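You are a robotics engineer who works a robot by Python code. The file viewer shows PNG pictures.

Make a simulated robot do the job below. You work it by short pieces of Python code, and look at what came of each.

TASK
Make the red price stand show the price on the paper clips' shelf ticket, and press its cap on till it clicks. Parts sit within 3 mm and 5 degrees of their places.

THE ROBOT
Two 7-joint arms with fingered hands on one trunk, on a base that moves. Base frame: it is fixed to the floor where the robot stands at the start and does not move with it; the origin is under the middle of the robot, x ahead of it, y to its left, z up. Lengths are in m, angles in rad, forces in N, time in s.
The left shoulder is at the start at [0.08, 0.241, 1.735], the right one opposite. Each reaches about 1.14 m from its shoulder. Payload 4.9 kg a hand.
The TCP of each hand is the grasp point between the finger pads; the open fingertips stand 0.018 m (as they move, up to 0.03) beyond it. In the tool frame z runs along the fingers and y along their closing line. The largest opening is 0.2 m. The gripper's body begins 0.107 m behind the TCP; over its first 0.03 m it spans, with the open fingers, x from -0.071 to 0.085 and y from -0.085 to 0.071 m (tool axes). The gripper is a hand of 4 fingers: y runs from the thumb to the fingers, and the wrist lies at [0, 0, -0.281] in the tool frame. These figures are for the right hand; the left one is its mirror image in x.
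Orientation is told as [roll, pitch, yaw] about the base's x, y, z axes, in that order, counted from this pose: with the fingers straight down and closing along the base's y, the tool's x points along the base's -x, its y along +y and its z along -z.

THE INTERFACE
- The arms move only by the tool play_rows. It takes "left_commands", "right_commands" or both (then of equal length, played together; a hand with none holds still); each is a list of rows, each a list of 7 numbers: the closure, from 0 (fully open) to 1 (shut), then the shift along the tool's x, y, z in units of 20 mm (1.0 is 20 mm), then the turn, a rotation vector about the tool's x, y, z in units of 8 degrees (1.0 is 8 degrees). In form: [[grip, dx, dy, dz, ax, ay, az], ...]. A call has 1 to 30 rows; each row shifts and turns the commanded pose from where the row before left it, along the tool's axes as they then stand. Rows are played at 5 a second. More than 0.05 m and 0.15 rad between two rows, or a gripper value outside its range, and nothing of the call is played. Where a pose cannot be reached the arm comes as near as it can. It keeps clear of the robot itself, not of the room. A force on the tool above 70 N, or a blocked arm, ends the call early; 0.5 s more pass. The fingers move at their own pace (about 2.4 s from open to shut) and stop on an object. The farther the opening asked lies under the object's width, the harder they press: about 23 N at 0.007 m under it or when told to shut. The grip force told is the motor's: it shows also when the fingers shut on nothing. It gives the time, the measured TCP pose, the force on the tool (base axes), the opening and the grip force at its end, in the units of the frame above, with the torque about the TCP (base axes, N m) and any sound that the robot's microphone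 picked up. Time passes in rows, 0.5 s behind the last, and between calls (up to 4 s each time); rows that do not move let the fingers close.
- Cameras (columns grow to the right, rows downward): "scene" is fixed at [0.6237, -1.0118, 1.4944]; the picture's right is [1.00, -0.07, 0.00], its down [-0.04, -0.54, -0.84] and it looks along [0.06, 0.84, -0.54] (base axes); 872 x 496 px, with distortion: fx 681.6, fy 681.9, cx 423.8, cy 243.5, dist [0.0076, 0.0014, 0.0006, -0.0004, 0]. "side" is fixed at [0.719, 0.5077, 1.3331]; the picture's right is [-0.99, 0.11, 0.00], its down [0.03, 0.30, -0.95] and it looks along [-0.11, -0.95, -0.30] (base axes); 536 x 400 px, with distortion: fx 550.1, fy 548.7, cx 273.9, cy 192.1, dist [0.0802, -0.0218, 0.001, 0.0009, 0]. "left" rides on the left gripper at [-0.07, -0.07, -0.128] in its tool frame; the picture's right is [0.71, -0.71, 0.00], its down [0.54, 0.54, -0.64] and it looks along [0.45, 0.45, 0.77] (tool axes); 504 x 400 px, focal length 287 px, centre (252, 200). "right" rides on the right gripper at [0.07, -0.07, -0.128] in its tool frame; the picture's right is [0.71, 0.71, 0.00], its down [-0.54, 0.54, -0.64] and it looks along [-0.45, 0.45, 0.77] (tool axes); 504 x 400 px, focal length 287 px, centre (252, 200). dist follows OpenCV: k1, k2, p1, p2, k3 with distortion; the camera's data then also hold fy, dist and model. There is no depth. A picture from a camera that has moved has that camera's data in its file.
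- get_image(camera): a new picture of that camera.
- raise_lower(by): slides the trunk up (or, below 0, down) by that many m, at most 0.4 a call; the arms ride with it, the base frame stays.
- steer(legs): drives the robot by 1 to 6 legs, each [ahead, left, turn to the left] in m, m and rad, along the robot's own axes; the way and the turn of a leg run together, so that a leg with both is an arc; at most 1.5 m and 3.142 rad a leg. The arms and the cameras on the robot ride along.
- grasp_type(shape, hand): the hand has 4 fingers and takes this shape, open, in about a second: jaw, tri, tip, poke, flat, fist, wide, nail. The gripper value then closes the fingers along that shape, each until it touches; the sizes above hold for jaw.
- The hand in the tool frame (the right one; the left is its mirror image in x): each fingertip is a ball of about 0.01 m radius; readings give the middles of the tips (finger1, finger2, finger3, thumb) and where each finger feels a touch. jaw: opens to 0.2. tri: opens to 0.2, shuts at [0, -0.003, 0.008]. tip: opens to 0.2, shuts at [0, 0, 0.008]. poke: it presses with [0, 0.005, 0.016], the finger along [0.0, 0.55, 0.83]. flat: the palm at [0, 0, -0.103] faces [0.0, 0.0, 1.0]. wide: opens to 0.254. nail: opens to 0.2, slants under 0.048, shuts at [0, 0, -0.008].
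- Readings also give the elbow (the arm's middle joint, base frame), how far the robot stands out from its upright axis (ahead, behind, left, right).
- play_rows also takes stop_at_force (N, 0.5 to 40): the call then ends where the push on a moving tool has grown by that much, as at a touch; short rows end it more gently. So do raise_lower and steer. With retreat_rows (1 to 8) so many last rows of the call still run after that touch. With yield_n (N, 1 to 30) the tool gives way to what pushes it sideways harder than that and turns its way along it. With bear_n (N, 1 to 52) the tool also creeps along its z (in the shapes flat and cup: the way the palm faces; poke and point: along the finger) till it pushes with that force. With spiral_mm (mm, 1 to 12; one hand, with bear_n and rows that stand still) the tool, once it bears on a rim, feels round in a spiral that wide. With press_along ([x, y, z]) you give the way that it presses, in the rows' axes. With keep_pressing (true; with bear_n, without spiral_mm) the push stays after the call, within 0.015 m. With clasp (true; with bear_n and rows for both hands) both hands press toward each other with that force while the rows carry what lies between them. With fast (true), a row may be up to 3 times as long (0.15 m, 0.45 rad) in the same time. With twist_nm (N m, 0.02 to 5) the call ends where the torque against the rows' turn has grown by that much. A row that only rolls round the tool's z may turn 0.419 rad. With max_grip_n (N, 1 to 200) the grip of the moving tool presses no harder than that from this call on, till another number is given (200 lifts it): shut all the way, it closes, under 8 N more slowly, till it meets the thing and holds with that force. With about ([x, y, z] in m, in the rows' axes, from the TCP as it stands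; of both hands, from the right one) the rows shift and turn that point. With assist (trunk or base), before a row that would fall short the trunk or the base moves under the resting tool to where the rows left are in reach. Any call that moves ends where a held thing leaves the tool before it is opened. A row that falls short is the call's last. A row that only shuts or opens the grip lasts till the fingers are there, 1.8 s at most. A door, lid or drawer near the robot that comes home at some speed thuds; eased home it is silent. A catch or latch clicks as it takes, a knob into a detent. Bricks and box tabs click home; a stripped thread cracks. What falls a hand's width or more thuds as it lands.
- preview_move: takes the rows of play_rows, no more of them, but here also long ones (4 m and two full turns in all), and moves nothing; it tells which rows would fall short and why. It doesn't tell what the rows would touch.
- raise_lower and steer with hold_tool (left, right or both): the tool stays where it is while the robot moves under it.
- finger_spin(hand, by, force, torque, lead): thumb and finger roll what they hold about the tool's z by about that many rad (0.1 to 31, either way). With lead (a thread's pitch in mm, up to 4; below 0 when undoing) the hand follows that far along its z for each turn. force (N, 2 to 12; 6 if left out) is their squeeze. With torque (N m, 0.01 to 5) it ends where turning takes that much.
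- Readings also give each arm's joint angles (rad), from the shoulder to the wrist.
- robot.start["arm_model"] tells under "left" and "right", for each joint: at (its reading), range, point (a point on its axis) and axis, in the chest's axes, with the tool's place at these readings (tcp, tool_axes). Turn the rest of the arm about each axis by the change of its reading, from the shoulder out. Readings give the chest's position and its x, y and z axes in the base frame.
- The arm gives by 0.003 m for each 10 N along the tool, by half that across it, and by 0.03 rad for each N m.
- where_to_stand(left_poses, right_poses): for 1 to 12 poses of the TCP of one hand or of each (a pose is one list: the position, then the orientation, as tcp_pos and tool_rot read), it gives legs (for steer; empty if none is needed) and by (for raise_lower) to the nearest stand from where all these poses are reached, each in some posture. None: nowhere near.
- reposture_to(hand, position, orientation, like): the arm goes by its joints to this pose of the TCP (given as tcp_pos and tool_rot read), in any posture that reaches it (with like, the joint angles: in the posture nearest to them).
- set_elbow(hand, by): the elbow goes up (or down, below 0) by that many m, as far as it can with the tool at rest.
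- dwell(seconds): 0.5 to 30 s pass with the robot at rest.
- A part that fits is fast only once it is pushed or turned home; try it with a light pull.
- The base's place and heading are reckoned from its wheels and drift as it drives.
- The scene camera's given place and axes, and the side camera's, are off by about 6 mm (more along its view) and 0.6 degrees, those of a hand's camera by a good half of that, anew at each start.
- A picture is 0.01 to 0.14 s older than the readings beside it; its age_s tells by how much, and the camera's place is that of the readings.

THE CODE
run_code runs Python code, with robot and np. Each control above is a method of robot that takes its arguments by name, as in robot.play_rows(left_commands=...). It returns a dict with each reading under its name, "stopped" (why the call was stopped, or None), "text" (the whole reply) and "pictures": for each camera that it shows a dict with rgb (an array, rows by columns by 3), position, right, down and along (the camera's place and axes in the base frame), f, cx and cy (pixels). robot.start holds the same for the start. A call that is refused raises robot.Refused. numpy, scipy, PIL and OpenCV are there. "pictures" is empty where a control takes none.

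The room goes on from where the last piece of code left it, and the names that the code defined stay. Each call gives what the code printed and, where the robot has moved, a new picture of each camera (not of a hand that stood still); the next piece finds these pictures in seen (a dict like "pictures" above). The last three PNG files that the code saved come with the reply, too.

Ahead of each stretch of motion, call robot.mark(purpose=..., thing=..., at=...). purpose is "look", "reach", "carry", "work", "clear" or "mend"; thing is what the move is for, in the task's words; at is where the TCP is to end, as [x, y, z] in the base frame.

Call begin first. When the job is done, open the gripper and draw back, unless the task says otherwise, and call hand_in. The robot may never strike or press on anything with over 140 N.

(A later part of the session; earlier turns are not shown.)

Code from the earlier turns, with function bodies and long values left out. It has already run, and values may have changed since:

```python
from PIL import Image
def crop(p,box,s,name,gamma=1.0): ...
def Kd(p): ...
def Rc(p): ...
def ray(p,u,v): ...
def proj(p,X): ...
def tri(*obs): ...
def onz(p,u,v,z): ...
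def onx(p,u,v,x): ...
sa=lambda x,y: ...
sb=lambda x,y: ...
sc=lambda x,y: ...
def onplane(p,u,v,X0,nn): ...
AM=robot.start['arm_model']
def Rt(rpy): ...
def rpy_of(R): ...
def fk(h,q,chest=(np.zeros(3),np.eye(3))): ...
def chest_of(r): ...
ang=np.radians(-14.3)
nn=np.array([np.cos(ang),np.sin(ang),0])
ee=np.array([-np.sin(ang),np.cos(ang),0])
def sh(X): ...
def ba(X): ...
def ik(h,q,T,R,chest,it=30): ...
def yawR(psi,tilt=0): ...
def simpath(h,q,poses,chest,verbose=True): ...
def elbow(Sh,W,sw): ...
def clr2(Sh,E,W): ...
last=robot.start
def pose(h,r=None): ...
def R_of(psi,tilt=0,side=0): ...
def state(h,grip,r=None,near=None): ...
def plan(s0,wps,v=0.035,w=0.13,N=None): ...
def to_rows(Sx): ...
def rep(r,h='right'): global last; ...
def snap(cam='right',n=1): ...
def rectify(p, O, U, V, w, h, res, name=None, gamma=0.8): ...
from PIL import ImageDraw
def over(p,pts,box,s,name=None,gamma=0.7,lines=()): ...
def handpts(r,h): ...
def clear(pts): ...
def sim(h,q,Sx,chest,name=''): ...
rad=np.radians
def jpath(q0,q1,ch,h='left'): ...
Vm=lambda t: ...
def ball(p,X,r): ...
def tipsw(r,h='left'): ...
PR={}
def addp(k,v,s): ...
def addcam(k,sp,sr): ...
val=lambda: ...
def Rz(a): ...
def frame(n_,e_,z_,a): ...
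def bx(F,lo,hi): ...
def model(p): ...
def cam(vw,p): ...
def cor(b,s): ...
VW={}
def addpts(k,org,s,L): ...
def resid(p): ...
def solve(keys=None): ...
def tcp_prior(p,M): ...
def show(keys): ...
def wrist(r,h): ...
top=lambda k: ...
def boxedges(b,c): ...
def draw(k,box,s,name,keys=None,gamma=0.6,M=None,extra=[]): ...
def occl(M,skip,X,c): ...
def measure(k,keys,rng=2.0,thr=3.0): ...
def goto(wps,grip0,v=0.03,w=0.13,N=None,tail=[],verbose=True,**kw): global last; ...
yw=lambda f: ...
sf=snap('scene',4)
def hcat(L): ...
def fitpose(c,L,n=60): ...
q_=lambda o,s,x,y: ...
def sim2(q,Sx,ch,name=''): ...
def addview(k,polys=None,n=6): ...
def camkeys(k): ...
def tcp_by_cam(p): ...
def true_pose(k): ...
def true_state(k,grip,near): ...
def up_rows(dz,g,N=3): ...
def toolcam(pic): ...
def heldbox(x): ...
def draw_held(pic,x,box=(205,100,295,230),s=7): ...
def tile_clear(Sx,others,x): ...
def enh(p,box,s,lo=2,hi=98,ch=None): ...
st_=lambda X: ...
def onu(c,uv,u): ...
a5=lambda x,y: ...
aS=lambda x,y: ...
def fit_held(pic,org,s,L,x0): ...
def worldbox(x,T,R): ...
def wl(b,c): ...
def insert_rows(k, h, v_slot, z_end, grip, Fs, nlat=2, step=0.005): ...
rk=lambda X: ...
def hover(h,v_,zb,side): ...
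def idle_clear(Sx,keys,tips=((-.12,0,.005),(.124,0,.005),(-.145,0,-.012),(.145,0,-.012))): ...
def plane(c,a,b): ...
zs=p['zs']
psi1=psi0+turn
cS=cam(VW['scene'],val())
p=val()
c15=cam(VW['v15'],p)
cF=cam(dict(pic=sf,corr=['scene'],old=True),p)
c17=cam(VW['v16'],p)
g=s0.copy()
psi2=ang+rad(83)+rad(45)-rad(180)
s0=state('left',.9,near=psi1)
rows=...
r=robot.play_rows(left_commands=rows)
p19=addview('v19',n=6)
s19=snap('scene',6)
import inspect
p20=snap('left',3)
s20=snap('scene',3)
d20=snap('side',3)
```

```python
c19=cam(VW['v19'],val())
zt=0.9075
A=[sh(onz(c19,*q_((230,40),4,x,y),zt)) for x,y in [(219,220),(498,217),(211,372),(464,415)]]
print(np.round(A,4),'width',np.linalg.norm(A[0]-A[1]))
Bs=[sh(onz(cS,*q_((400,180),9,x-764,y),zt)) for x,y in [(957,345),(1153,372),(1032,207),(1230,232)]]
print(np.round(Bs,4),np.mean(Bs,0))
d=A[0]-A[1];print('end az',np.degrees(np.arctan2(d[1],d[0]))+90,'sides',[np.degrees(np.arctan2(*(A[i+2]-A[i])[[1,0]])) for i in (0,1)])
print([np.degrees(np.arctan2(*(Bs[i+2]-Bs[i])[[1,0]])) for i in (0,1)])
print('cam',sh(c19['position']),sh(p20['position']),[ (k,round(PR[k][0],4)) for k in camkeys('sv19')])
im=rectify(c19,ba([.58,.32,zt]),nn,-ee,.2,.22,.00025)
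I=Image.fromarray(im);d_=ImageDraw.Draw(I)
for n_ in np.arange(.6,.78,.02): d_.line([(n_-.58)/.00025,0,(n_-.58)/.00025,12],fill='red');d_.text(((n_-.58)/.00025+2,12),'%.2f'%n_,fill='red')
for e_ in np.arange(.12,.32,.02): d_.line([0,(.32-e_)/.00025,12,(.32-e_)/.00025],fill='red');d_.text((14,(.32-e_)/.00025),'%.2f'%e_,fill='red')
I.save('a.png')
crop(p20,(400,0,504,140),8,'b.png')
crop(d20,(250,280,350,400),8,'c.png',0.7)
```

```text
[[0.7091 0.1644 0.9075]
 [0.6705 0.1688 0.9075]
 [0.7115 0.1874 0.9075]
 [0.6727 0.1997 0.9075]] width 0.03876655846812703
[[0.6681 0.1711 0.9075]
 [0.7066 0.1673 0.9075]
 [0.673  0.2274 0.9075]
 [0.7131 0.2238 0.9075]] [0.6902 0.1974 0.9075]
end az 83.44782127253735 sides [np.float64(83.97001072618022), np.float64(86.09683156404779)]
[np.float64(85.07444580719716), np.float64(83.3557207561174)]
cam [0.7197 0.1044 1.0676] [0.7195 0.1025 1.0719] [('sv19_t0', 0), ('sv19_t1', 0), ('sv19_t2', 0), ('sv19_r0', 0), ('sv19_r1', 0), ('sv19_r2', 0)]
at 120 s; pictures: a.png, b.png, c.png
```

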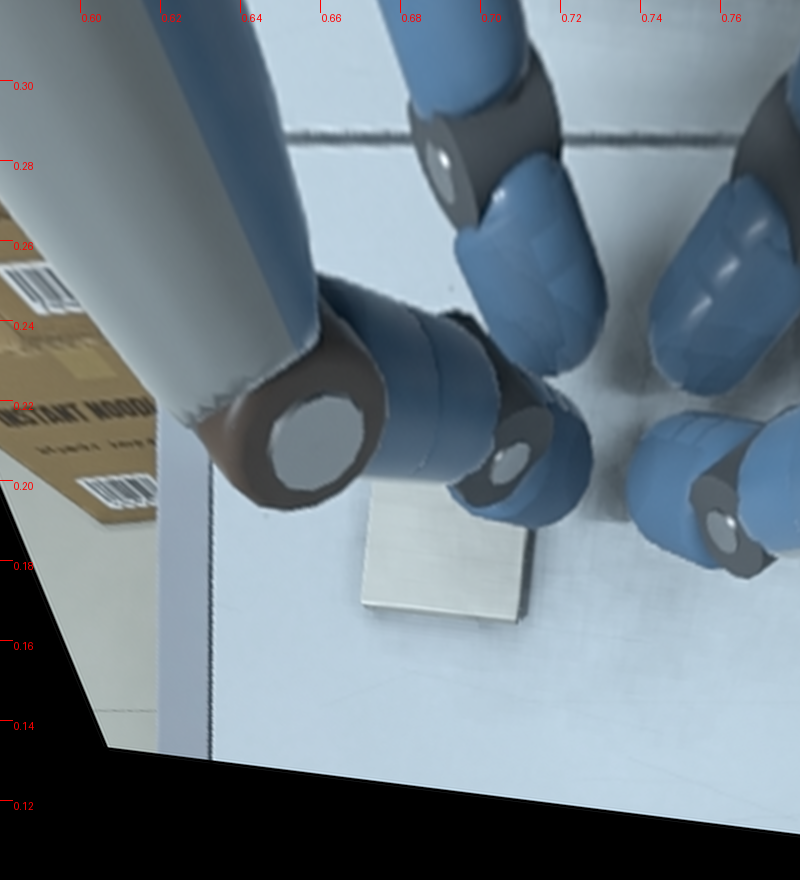

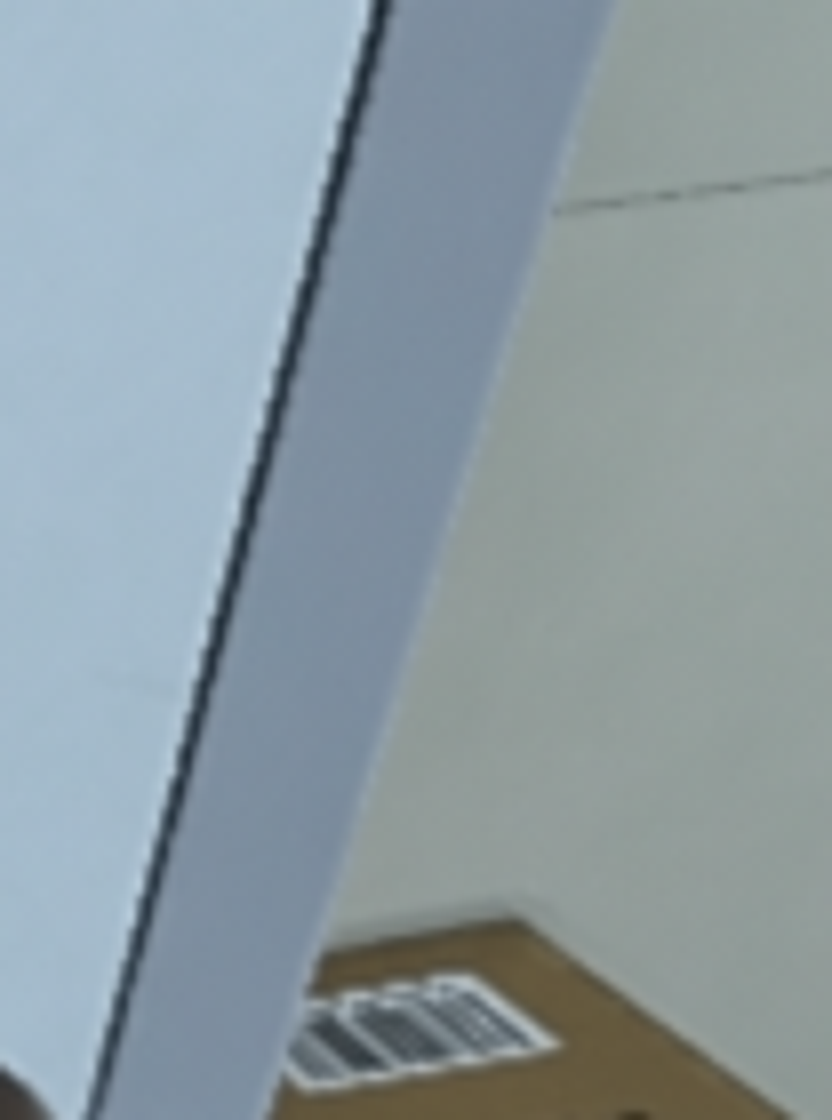

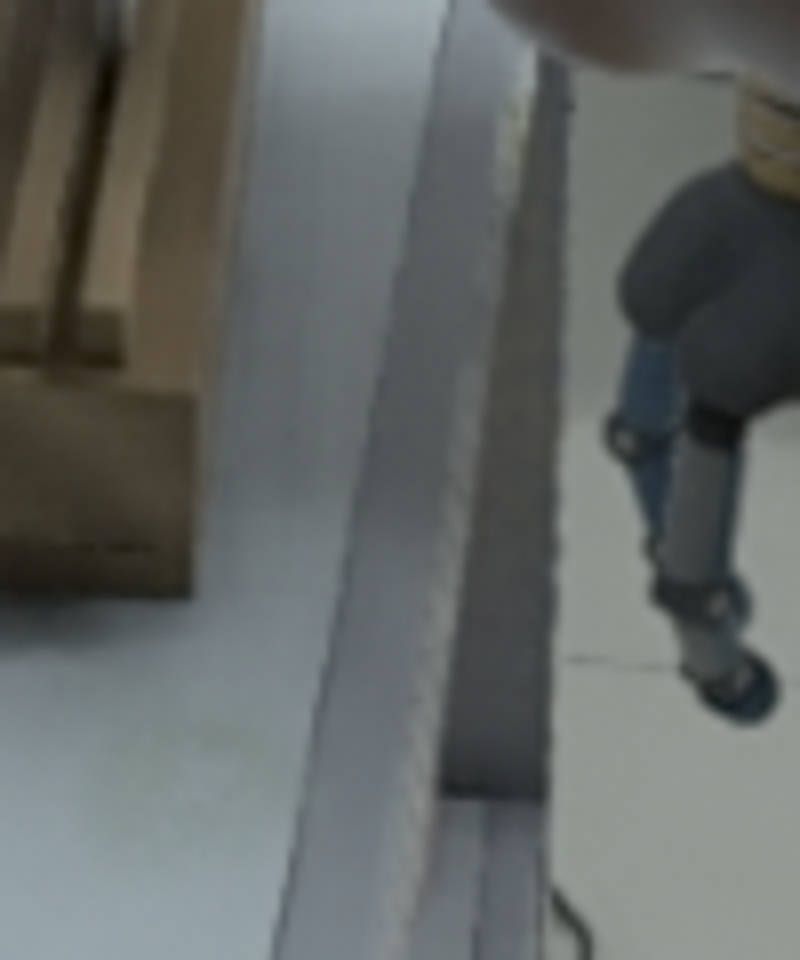

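```python
C2=np.array([0.692,0.197]);az=rad(84)
uv=lambda a:np.array([np.cos(a),np.sin(a)])
def arc_states(C2,az,turn,piv,psi,z,gap=0.004,N=20,g=0.9):
    U=uv(az);W=uv(az+np.pi/2);H=C2+0.010*U-0.0425*W;Pv=C2-piv*U
    s0=np.r_[H-gap*W,z,psi,0,0,g];L=[s0,np.r_[H-gap*0.4*W,z,psi,0,0,g],np.r_[H+0.001*W,z,psi,0,0,g]]
    k=np.arange(N)+.5;vel=np.minimum(1,np.minimum(k+1,N-k)/2.5);u=np.cumsum(vel)/vel.sum()
    for a in u*turn:
        Rm=np.array([[np.cos(a),-np.sin(a)],[np.sin(a),np.cos(a)]])
        L.append(np.r_[Pv+Rm@(H+0.001*W-Pv),z,psi+a,0,0,g])
    print('tile end',Pv+Rm@(C2+0.001*W-Pv),np.degrees(az+turn))
    return np.array(L)
psiA=az-rad(135)+ang
print(np.degrees(psiA))
SA=arc_states(C2,az,rad(108),0.046,psiA,0.921)
s0=state('left',0.9,near=psiA)
rows=to_rows(np.vstack([s0,SA]))
pv=robot.preview_move(left_commands=rows);print(pv['text'])
q=sim2(last['left_joint angles'],np.vstack([s0,SA]),chest_of(last),'arc')
print(np.array(AM['left']['range']))
print(SA[[0,-1]])
```

```text
-65.3
tile end [0.6424 0.1407] 192.00000000000003
left hand would fall short: row 21, 22 (row 21: joint 1, 7 at its end (1 is at the shoulder); short by 0.007 m and 0.105 rad; another posture of the arm reaches the last pose; with assist the robot looks for a place from which the rows are in reach)
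left fingertips at the last pose, as now bent (base frame): [[0.662, 0.034, 0.912], [0.634, 0.035, 0.912], [0.633, 0.007, 0.911], [0.66, 0.007, 0.912]]
arc    [ 1.84  2.14 -1.33  2.29  2.27 -1.39  2.93] err 0.059 elb [0.29 0.39 1.26] z 1.15-1.26 min clr [0.283 0.524 0.136 0.616]
[[-1.8675  1.8675]
 [-1.1519  2.1642]
 [-2.5656  2.5656]
 [ 0.0349  2.5656]
 [-2.8623  2.8623]
 [-2.0071  2.0071]
 [-3.002   3.002 ]]
[[ 0.7393  0.2021  0.921  -1.1397  0.      0.      0.9   ]
 [ 0.6238  0.1802  0.921   0.7453  0.      0.      0.9   ]]
at 120 s; pictures: scene, side
```

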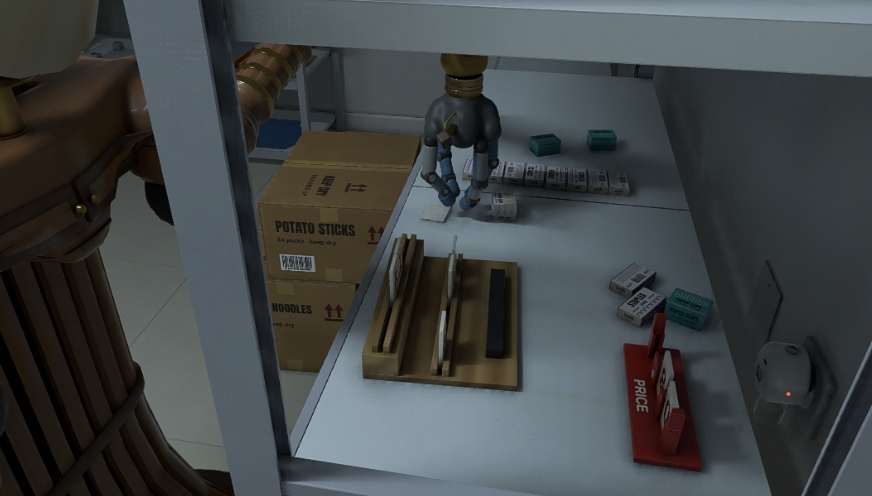

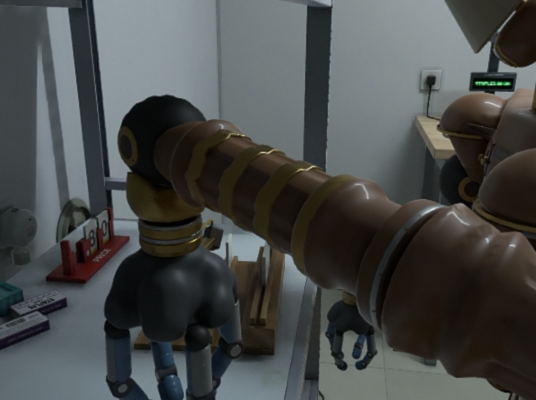

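```python
psiB=psiA-rad(90)
SA=arc_states(C2,az,rad(108),0.046,psiB,0.921)
s0=state('left',0.9,near=psiA)
r1,Sx=plan(s0,[np.r_[SA[0][:2],0.931,psiB,0,0,.9]],v=.03,w=.145)
print(len(r1))
pv=robot.preview_move(left_commands=r1+to_rows(np.vstack([Sx[-1],SA[0],SA[2::3],SA[-1]])));print(pv['text'])
q=sim2(last['left_joint angles'],np.vstack([Sx,SA]),chest_of(last),'arc')
if 'short' not in pv['text'].split('\n')[0]:
    robot.mark(purpose='mend',thing='fallen digit tile 2',at=list(map(float,ba(SA[0][:3]))))
    r=robot.play_rows(left_commands=r1);rep(r,'left')
    r=robot.play_rows(left_commands=[[.9,0,0,.2,0,0,0]]*2+[[.9,0,0,.1,0,0,0]]*4,stop_at_force=1.5);rep(r,'left')
    p21=addview('v21',n=2);crop(p21,(0,0,504,400),2,'a.png')
```

```text
tile end [0.6424 0.1407] 192.00000000000003
13
every row is in reach
left fingertips at the last pose, as now bent (base frame): [[0.661, 0.006, 0.912], [0.662, 0.034, 0.912], [0.634, 0.036, 0.911], [0.633, 0.008, 0.912]]
arc    [ 1.79  1.92 -1.14  2.42  2.12 -1.58  1.75] err 0.000 elb [0.3  0.44 1.18] z 1.05-1.18 min clr [0.28  0.524 0.136 0.6  ]
t 122.7 stopped None | nez [0.7379 0.2015 0.9295] yaw/tilt/side [-155.3    0.2    0.1] F [0.7, -0.1, -0.1] M [0.0, 0.03, 0.0] w 0.02 gf 0.1
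   q [1.531, 1.792, -1.201, 2.15, 1.96, -1.745, -0.14] elb [0.413 0.447 1.123] sh [0.333 0.024 1.01 ] clr [0.3   0.524 0.155 0.628]
    left joints allow a turn about the tool's z of : [2.967, -3.316]
t 124.1 stopped stopped in row 5 (left hand): the force on the tool changed by as much as was asked; the commanded pose now lies on the row's line, as far along as the tool got | nez [0.7362 0.2012 0.92  ] yaw/tilt/side [-155.3    0.     0. ] F [0.6, 1.1, 0.2] M [0.01, 0.0, 0.02] w 0.02 gf 0.1
   q [1.532, 1.778, -1.215, 2.162, 1.943, -1.738, -0.134] elb [0.412 0.448 1.119] sh [0.333 0.024 1.01 ] clr [0.305 0.524 0.164 0.629]
    left_touch : [[-0.0174, -0.0001, 0.0201], None, None, None]
    left joints allow a turn about the tool's z of : [2.967, -3.316]
    stopped in row 5 (left hand) : the force on the tool changed by as much as was asked; the commanded pose now lies on the row's line, as far along as the tool got
at 124 s; pictures: scene, left, side, a.png
```

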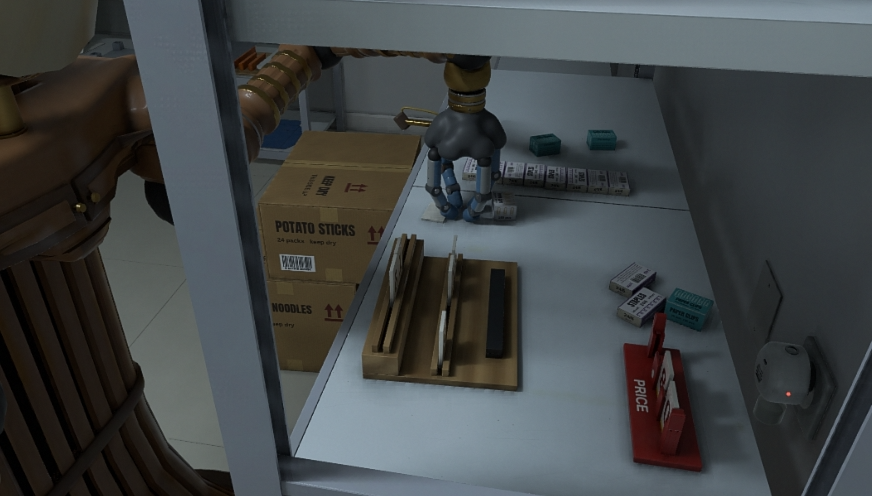

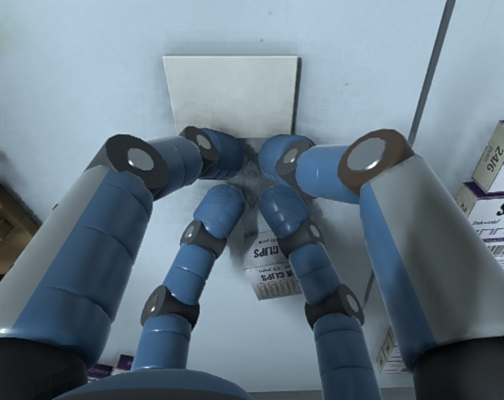

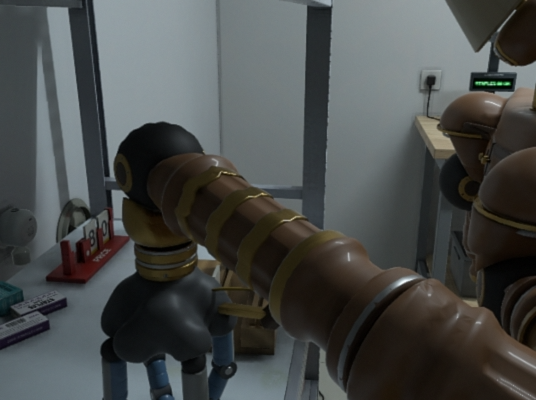

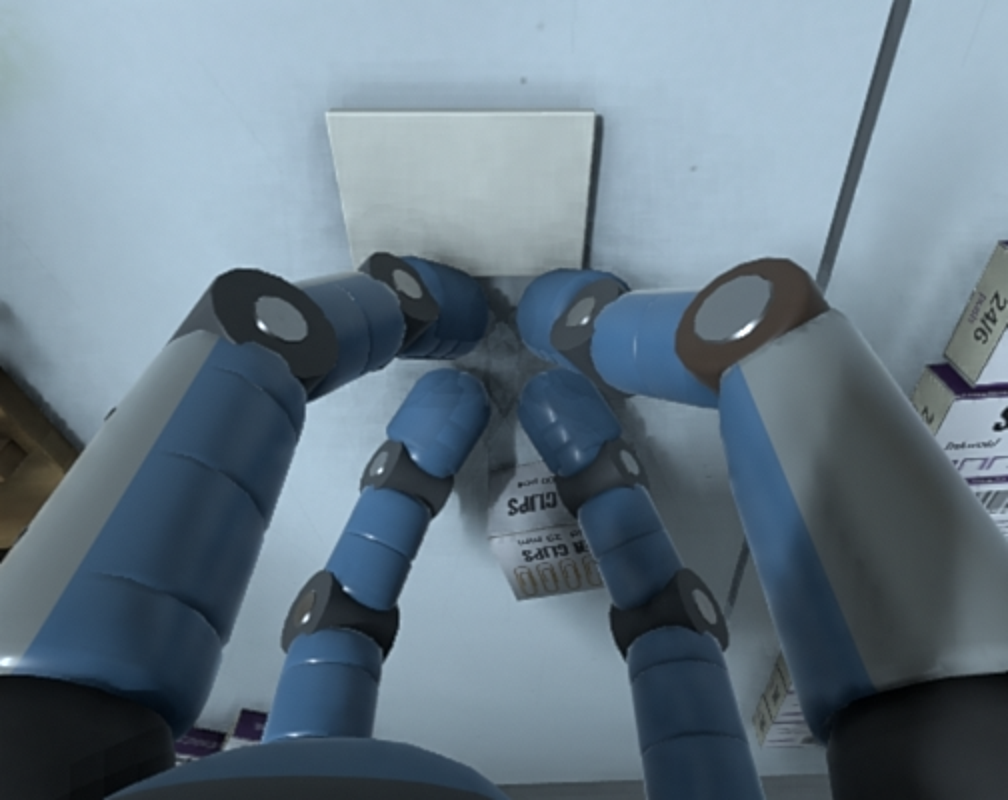

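```python
c21=cam(VW['v21'],val())
A=np.array([sh(onz(c21,*q_((0,0),2,x,y),0.905)) for x,y in [(327,112),(594,112),(583,275),(352,274)]])
print(A.round(4),np.linalg.norm(A[0]-A[1]),np.linalg.norm(A[1]-A[2]),A.mean(0))
d=A[1]-A[0];az=np.arctan2(d[1],d[0]);print(np.degrees(az))
C2=A.mean(0)[:2]
s0=state('left',.9,near=psiB)
print('hand rel tile U,W',(s0[:2]-C2)@uv(az),(s0[:2]-C2)@uv(az+np.pi/2))
SA=arc_states(C2,az,rad(192)-az,0.048,s0[3],s0[2],N=22)
SA[:,4:6]=s0[4:6]
Sx=np.vstack([s0,SA[2:]]);rowsA=to_rows(Sx);print(np.round(rowsA[:3],2),len(rowsA))
robot.mark(purpose='mend',thing='fallen digit tile 2',at=list(map(float,ba(SA[-1][:3]))))
r=robot.play_rows(left_commands=rowsA[:11],bear_n=1.5);rep(r,'left')
print(Sx[11].round(4))
p22=addview('v22',n=2);crop(p22,(0,0,504,400),2,'a.png')
```

```text
[[0.67   0.1687 0.905 ]
 [0.6761 0.2283 0.905 ]
 [0.7165 0.2253 0.905 ]
 [0.7098 0.1633 0.905 ]] 0.05992649842846337 0.04049027853513258 [0.6931 0.1964 0.905 ]
84.10607544726842
hand rel tile U,W 0.00919426182133553 -0.042399073712462994
tile end [0.6414 0.1377] 192.00000000000003
[[ 0.9  -0.   -0.06 -0.    0.    0.    0.  ]
 [ 0.9  -0.04 -0.19 -0.    0.    0.   -0.4 ]
 [ 0.9  -0.07 -0.32 -0.   -0.    0.   -0.66]] 23
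t 126.7 stopped None | nez [0.677  0.219  0.9195] yaw/tilt/side [-104.3    0.1   -0. ] F [0.4, -1.0, -0.3] M [-0.01, -0.01, 0.0] w 0.0203 gf 0.1
   q [1.721, 1.861, -1.21, 2.274, 2.021, -1.644, 0.675] elb [0.332 0.445 1.152] sh [0.332 0.024 1.01 ] clr [0.342 0.525 0.148 0.643]
    left joints allow a turn about the tool's z of : [3.84, -2.443]
[ 0.6767  0.219   0.92   -1.8238  0.0008  0.0006  0.9   ]
at 127 s; pictures: scene, left, side, a.png
```

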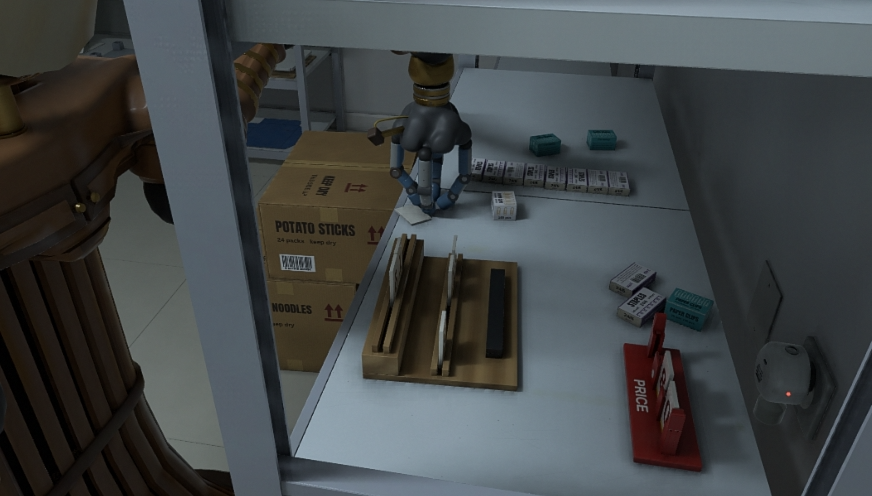

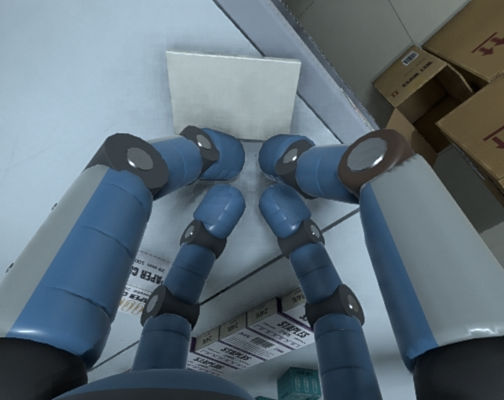

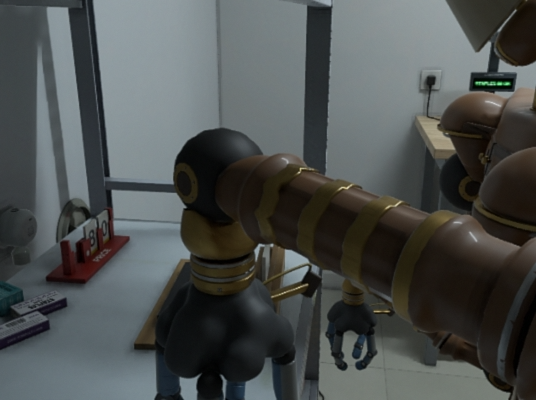

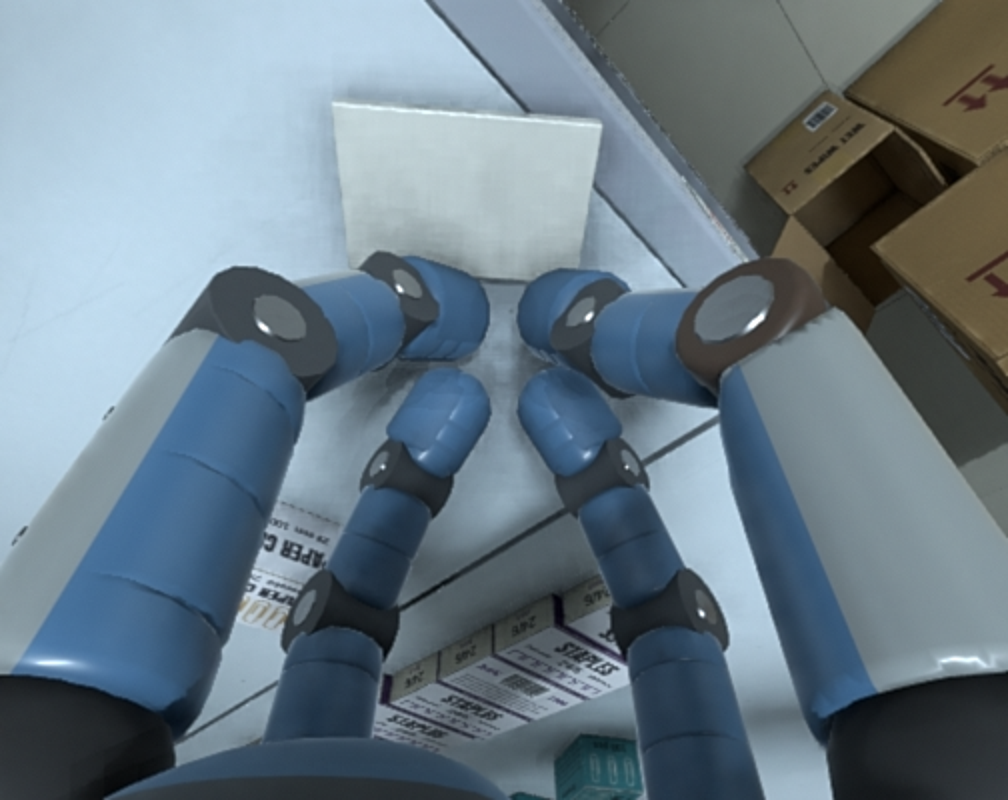

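```python
def topview(c,z,name,n0=.57,e0=.26,w=.16,h=.18,res=.0002,gamma=0.8):
    im=rectify(c,ba([n0,e0,z]),nn,-ee,w,h,res,gamma=gamma)
    I=Image.fromarray(im);d_=ImageDraw.Draw(I)
    for n_ in np.arange(n0+.01,n0+w,.01): d_.line([(n_-n0)/res,0,(n_-n0)/res,12],fill='red');d_.line([(n_-n0)/res,h/res-12,(n_-n0)/res,h/res],fill='red');d_.text(((n_-n0)/res+2,12),'%.2f'%n_,fill='red')
    for e_ in np.arange(e0-.01,e0-h,-.01): d_.line([0,(e0-e_)/res,12,(e0-e_)/res],fill='red');d_.text((14,(e0-e_)/res),'%.2f'%e_,fill='red')
    if name:I.save(name)
    return I
def tilepose(c,pts,z=0.905,org=(0,0),s=2):
    # pts: far-bottom, far-top, near-top corner
    A=np.array([sh(onz(c,*q_(org,s,x,y),z)) for x,y in pts])[:,:2]
    d=A[1]-A[0];az=np.arctan2(d[1],d[0])%(2*np.pi);C=(A[0]+A[1])/2-0.02*uv(az+np.pi/2)
    print(A.round(4),'len',np.linalg.norm(d).round(4),'az',np.degrees(az).round(1),'C',C.round(4));return C,az
c22=cam(VW['v22'],val());print(sh(c22['position']))
C2,az=tilepose(c22,[(333,102),(602,123),(580,268)])
topview(c22,0.900,'a.png')
crop(p22,(200,0,400,160),5,'b.png')
```

```text
[0.6083 0.1508 1.0434]
[[0.6572 0.1464]
 [0.6183 0.1915]
 [0.6449 0.2153]] len 0.0596 az 130.8 C [0.6529 0.182 ]
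at 127 s; pictures: a.png, b.png
```

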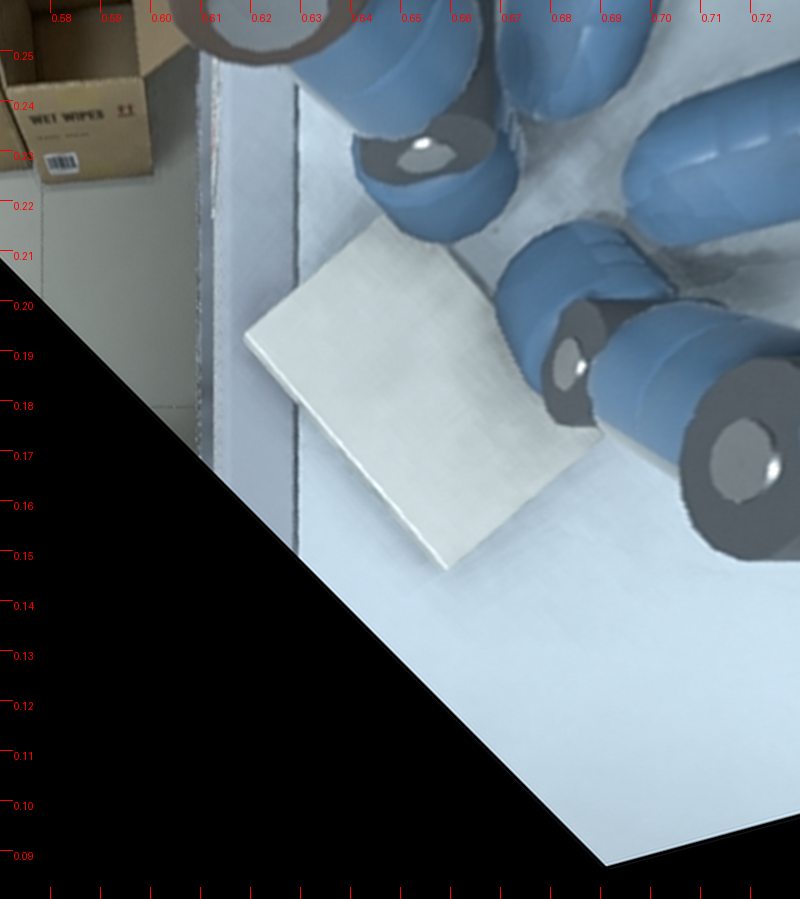

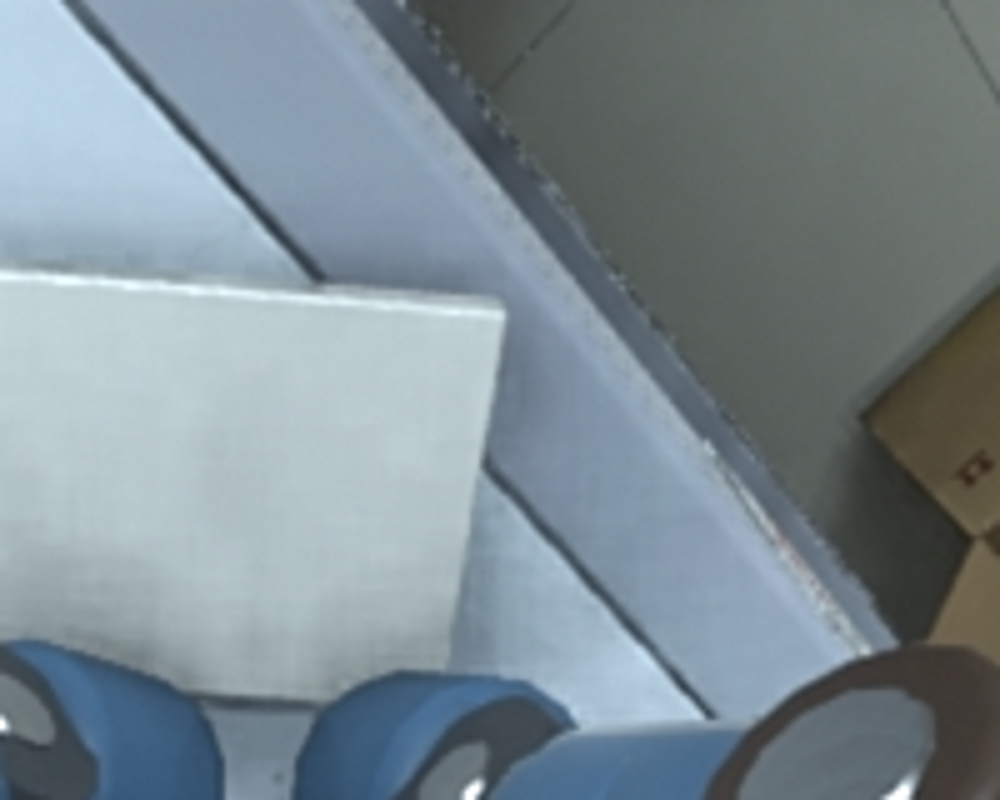

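```python
s0=state('left',.9,near=rad(-104));turn=rad(193)-az;Pv=C2-0.055*uv(az);N=13
k=np.arange(N)+.5;vel=np.minimum(1,np.minimum(k,N-k)/2.);u=np.cumsum(vel)/vel.sum()
rot2=lambda a:np.array([[np.cos(a),-np.sin(a)],[np.sin(a),np.cos(a)]])
Sx=np.array([s0]+[np.r_[Pv+rot2(a)@(s0[:2]-Pv),s0[2],s0[3]+a,s0[4:]] for a in u*turn])
print('tile end',Pv+rot2(turn)@(C2-Pv),'hand',Sx[-1].round(3))
rows=to_rows(Sx);pv=robot.preview_move(left_commands=rows);print(pv['text'])
if 'every row' in pv['text']:
    robot.mark(purpose='mend',thing='fallen digit tile 2',at=list(map(float,ba(Sx[-1][:3]))))
    r=robot.play_rows(left_commands=rows,bear_n=1.2);rep(r,'left')
    p23=addview('v23',n=2);crop(p23,(0,0,504,400),2,'a.png')
```

```text
tile end [0.6352 0.128 ] hand [ 0.614  0.167  0.92  -0.735  0.001 -0.     0.9  ]
every row is in reach
left fingertips at the last pose, as now bent (base frame): [[0.652, -0.003, 0.911], [0.65, 0.025, 0.911], [0.622, 0.023, 0.911], [0.624, -0.004, 0.911]]
t 129.7 stopped None | nez [0.615  0.1668 0.9188] yaw/tilt/side [-42.1  -0.3   0.2] F [1.4, -0.6, -0.3] M [-0.01, 0.0, 0.02] w 0.0203 gf 0.1
   q [1.88, 2.073, -1.164, 2.457, 2.189, -1.419, 1.777] elb [0.275 0.4   1.241] sh [0.33  0.022 1.01 ] clr [0.358 0.524 0.144 0.589]
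    left joints allow a turn about the tool's z of : [5.061, -1.222]
at 130 s; pictures: scene, left, side, a.png
```

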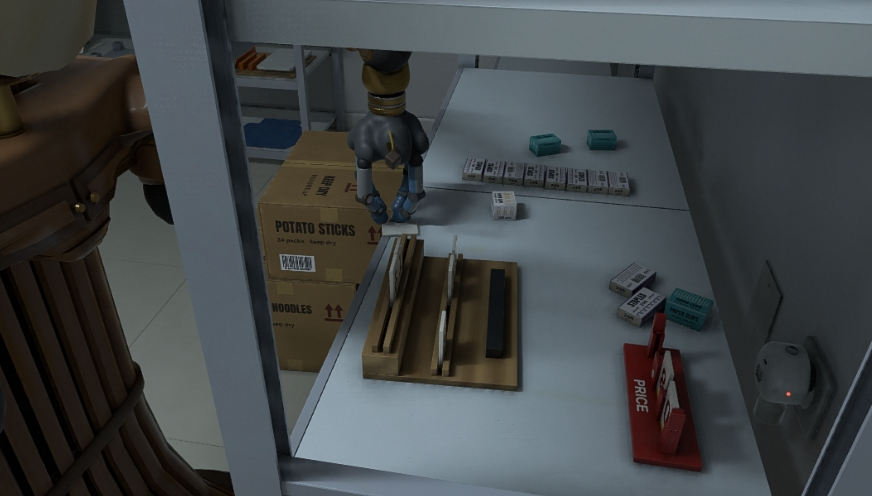

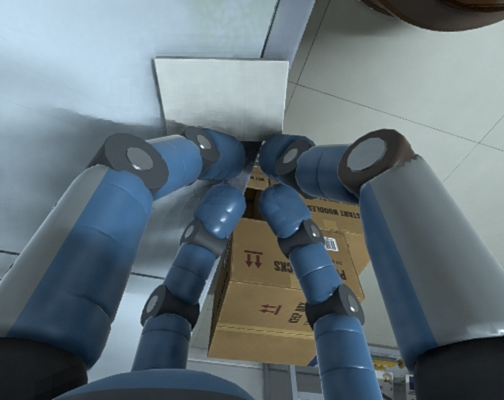

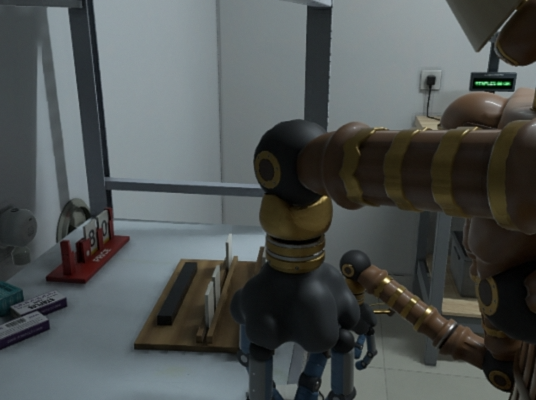

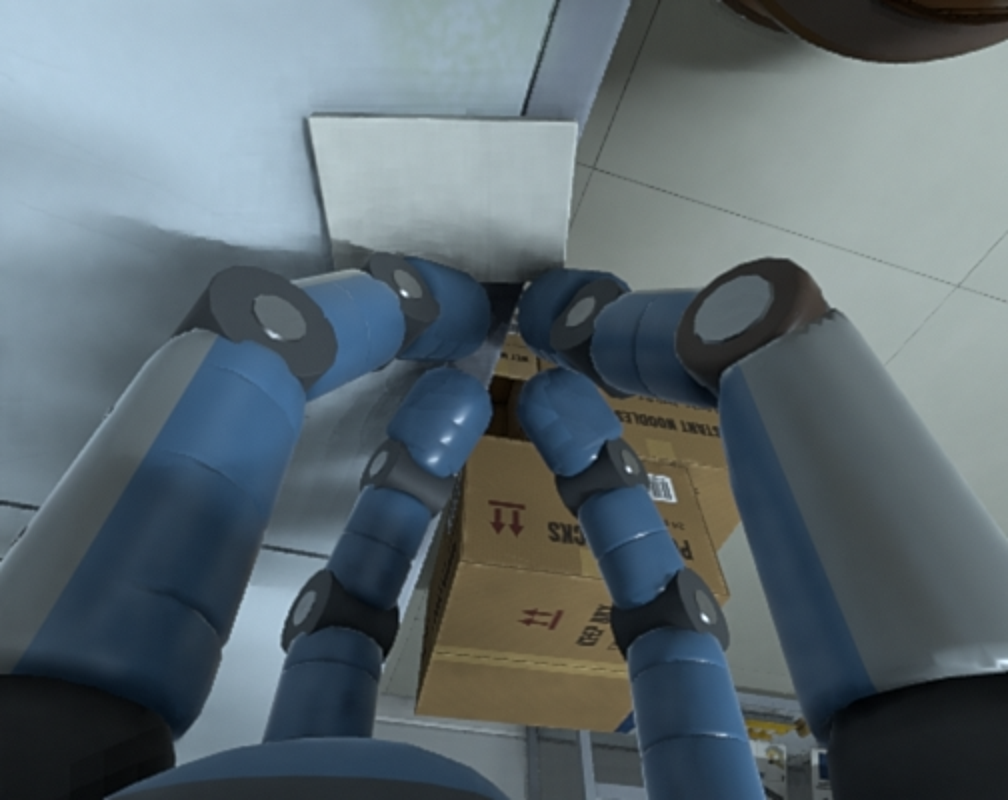

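```python
c23=cam(VW['v23'],val());print(sh(c23['position']))
C2,az=tilepose(c23,[(310,115),(578,122),(565,262)])
topview(c23,0.900,'a.png',n0=.57,e0=.22,w=.14,h=.15,res=.00016)
crop(p23,(140,0,340,160),5,'b.png')
s23=snap('scene',3);crop(s23,(360,190,440,260),10,'c.png',0.7)
```

```text
[0.644  0.0742 1.0435]
[[0.6748 0.1196]
 [0.6173 0.1034]
 [0.6078 0.1362]] len 0.0597 az 195.7 C [0.6406 0.1307]
at 130 s; pictures: a.png, b.png, c.png
```

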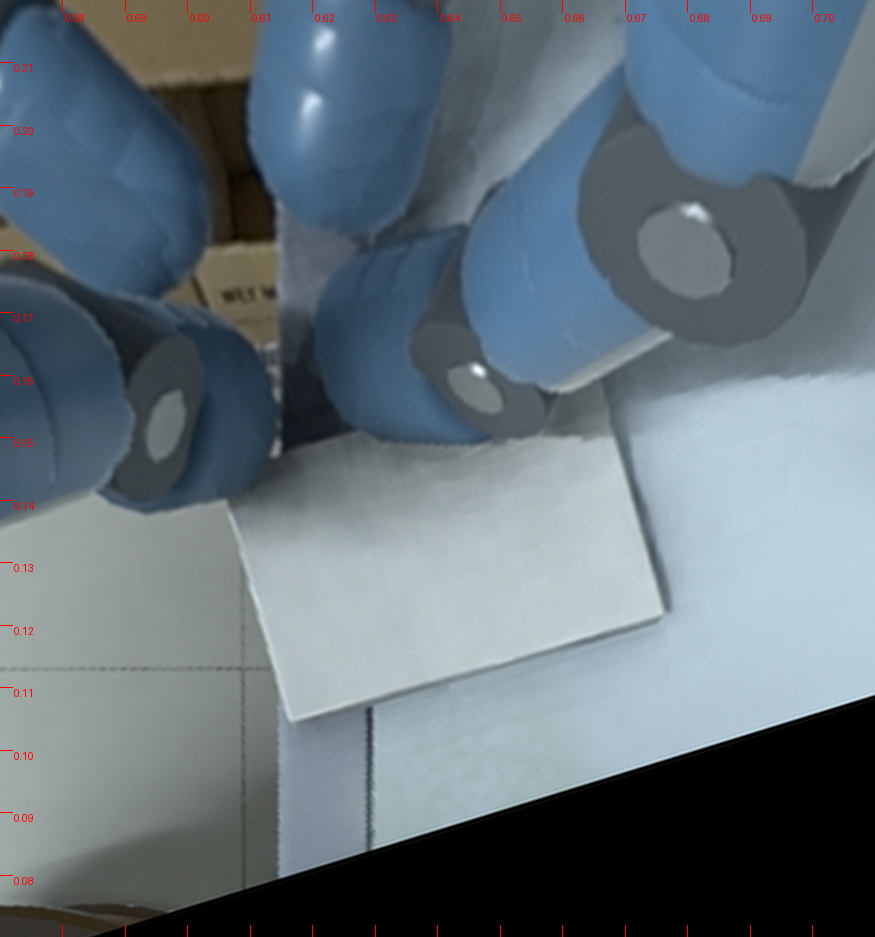

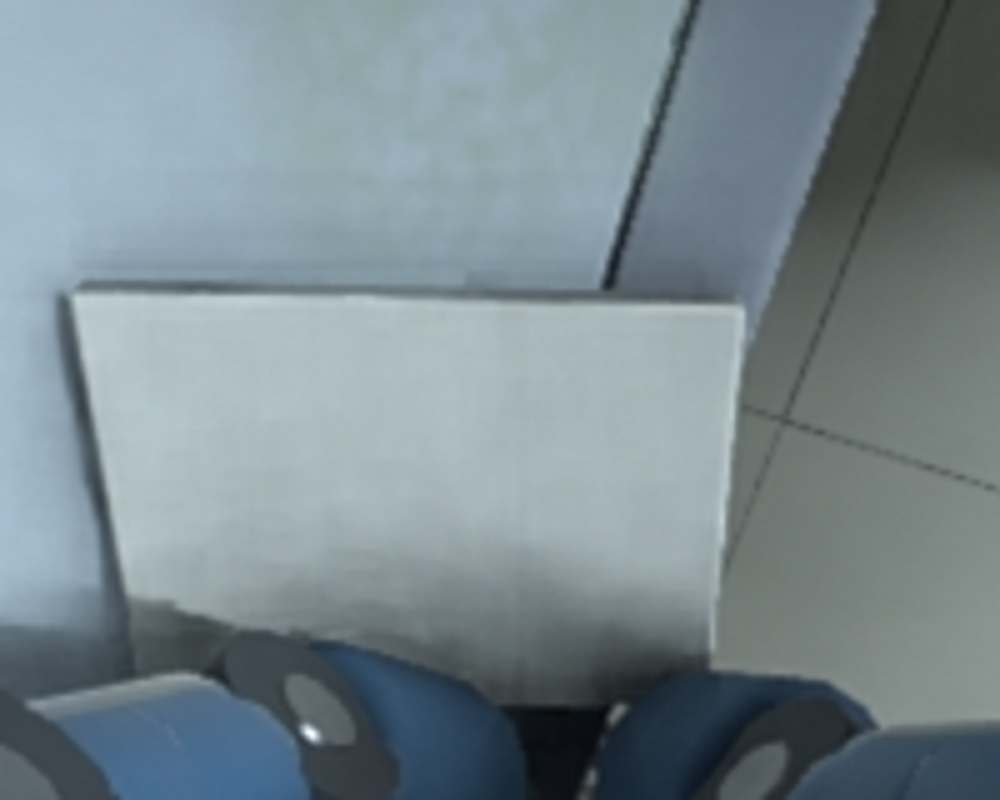

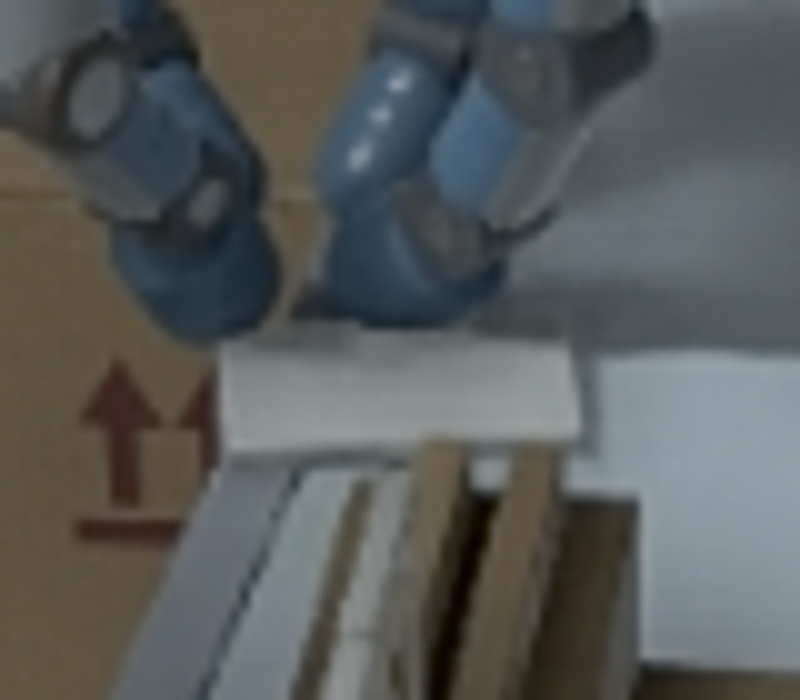

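```python
s0=state('left',.9,near=rad(-42));azp=rad(193.5);psiC=azp-rad(225)+ang;U=uv(azp)
Hc=C2-0.0525*U   # nominal contact
zf=0.9197
wps=[np.r_[s0[0]+.003,s0[1]+.005,0.931,s0[3],0,0,.9],np.r_[0.662,0.163,0.936,psiC,0,0,.9],np.r_[Hc-0.006*U,0.930,psiC,0,0,.9],np.r_[Hc-0.006*U,zf+.0005,psiC,0,0,.9]]
rows,Sx=plan(s0,wps,v=.014);print(len(rows));print(Sx[:,:3].round(4))
pv=robot.preview_move(left_commands=rows);print(pv['text'])
if 'every row' in pv['text']:
    robot.mark(purpose='mend',thing='fallen digit tile 2',at=list(map(float,ba(np.r_[Hc+.02*U,zf]))))
    r=robot.play_rows(left_commands=rows);rep(r,'left')
    p24=addview('v24',n=2);crop(p24,(0,0,504,400),2,'a.png')
```

```text
10
[[0.615  0.1668 0.9188]
 [0.6153 0.1685 0.9227]
 [0.618  0.1718 0.931 ]
 [0.6272 0.1706 0.9336]
 [0.6422 0.1678 0.9353]
 [0.6579 0.1642 0.936 ]
 [0.672  0.1589 0.9357]
 [0.6874 0.1506 0.9341]
 [0.6969 0.1448 0.9311]
 [0.6975 0.1444 0.9244]
 [0.6975 0.1444 0.9202]]
every row is in reach
left fingertips at the last pose, as now bent (base frame): [[0.725, -0.047, 0.913], [0.726, -0.018, 0.913], [0.698, -0.019, 0.913], [0.698, -0.046, 0.913]]
t 131.9 stopped None | nez [0.6973 0.1461 0.9202] yaw/tilt/side [-46.    0.2  -0.3] F [0.4, -1.3, -0.2] M [0.01, 0.05, 0.02] w 0.0203 gf 0.1
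   q [1.555, 1.881, -1.199, 2.307, 2.046, -1.616, 1.897] elb [0.403 0.437 1.161] sh [0.332 0.024 1.01 ] clr [0.281 0.525 0.15  0.57 ]
    left joints allow a turn about the tool's z of : [5.061, -1.222]
at 132 s; pictures: scene, left, side, a.png
```

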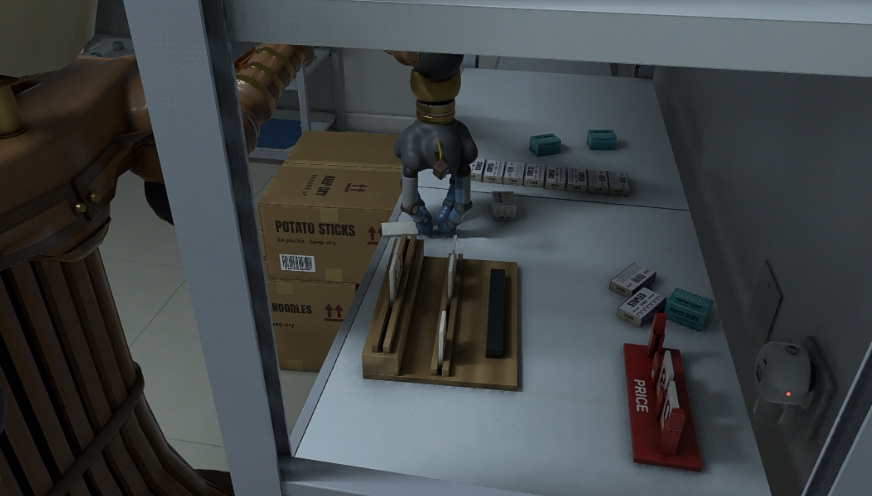

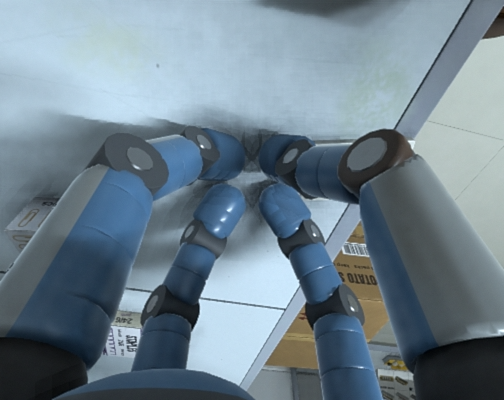

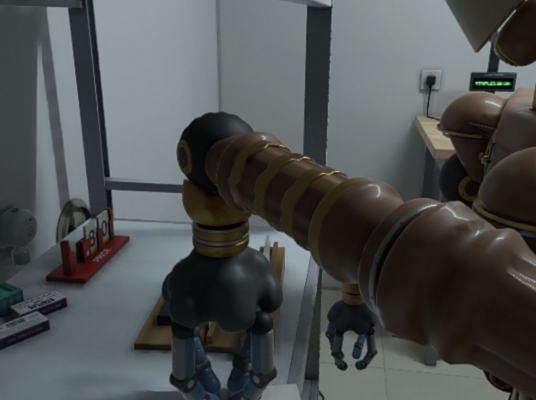

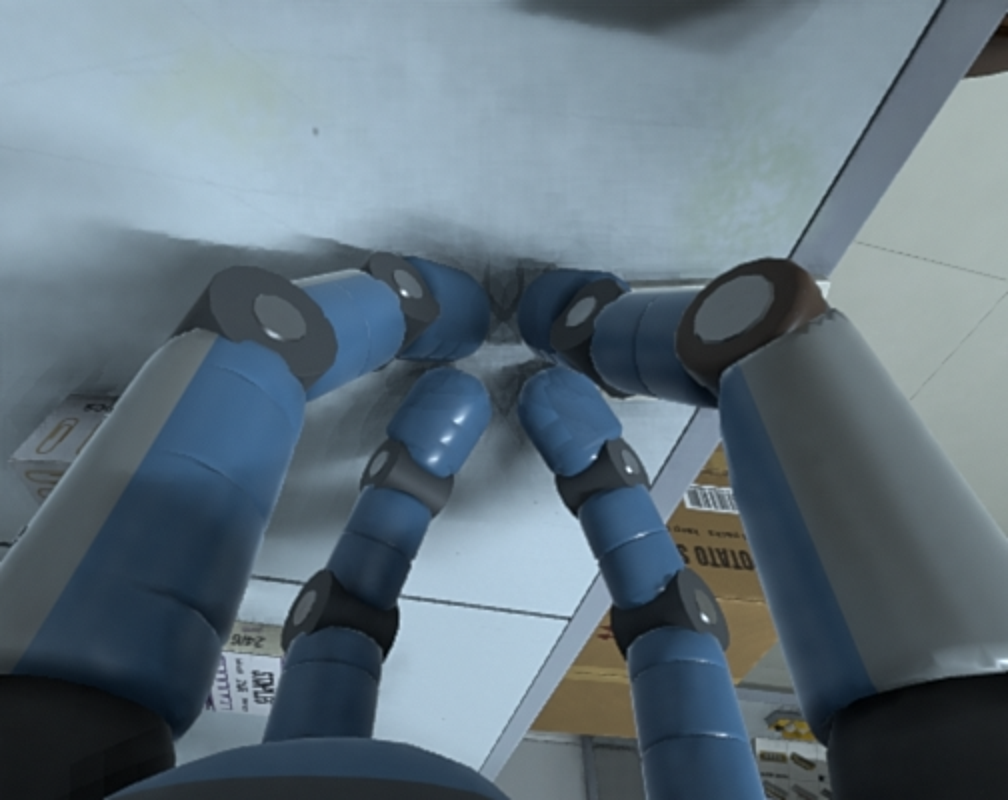

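```python
c24=cam(VW['v24'],val())
def edgen(c,pts,z=0.900,org=(0,0),s=2): return [sh(onz(c,*q_(org,s,x,y),z))[:2].round(4) for x,y in pts]
print('corner',edgen(c24,[(829,281)],.905),'gap',edgen(c24,[(943,0),(790,258)]),'edge',edgen(c24,[(1000,30),(850,250)]))
s0=state('left',.9,near=psiC)
goal=np.r_[Hc+0.015*U,zf,psiC,0,0,.9]
rows,Sx=plan(s0,[goal],N=7)
r=robot.play_rows(left_commands=rows,bear_n=1.0);rep(r,'left');print(goal)
p25=addview('v25',n=3);crop(p25,(280,60,504,260),4.5,'a.png')
s25=snap('scene',3);crop(s25,(360,190,440,260),10,'c.png',0.7)
```

```text
corner [array([0.616 , 0.1031])] gap [array([0.6271, 0.0421]), array([0.6267, 0.1013])] edge [array([0.6116, 0.0438]), array([0.6123, 0.0955])]
t 133.7 stopped None | nez [0.6769 0.1372 0.9201] yaw/tilt/side [-46.    0.1   0.2] F [-0.8, 0.7, 0.2] M [-0.02, -0.01, 0.04] w 0.0206 gf 0.0
   q [1.578, 1.883, -1.171, 2.36, 2.065, -1.614, 1.929] elb [0.393 0.44  1.164] sh [0.332 0.024 1.01 ] clr [0.288 0.525 0.148 0.56 ]
    left_touch : [None, [0.0011, 0.0173, 0.0196], None, None]
    left joints allow a turn about the tool's z of : [5.061, -1.222]
[ 0.6771  0.1395  0.9197 -0.7994  0.      0.      0.9   ]
at 134 s; pictures: scene, left, side, a.png, c.png
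```

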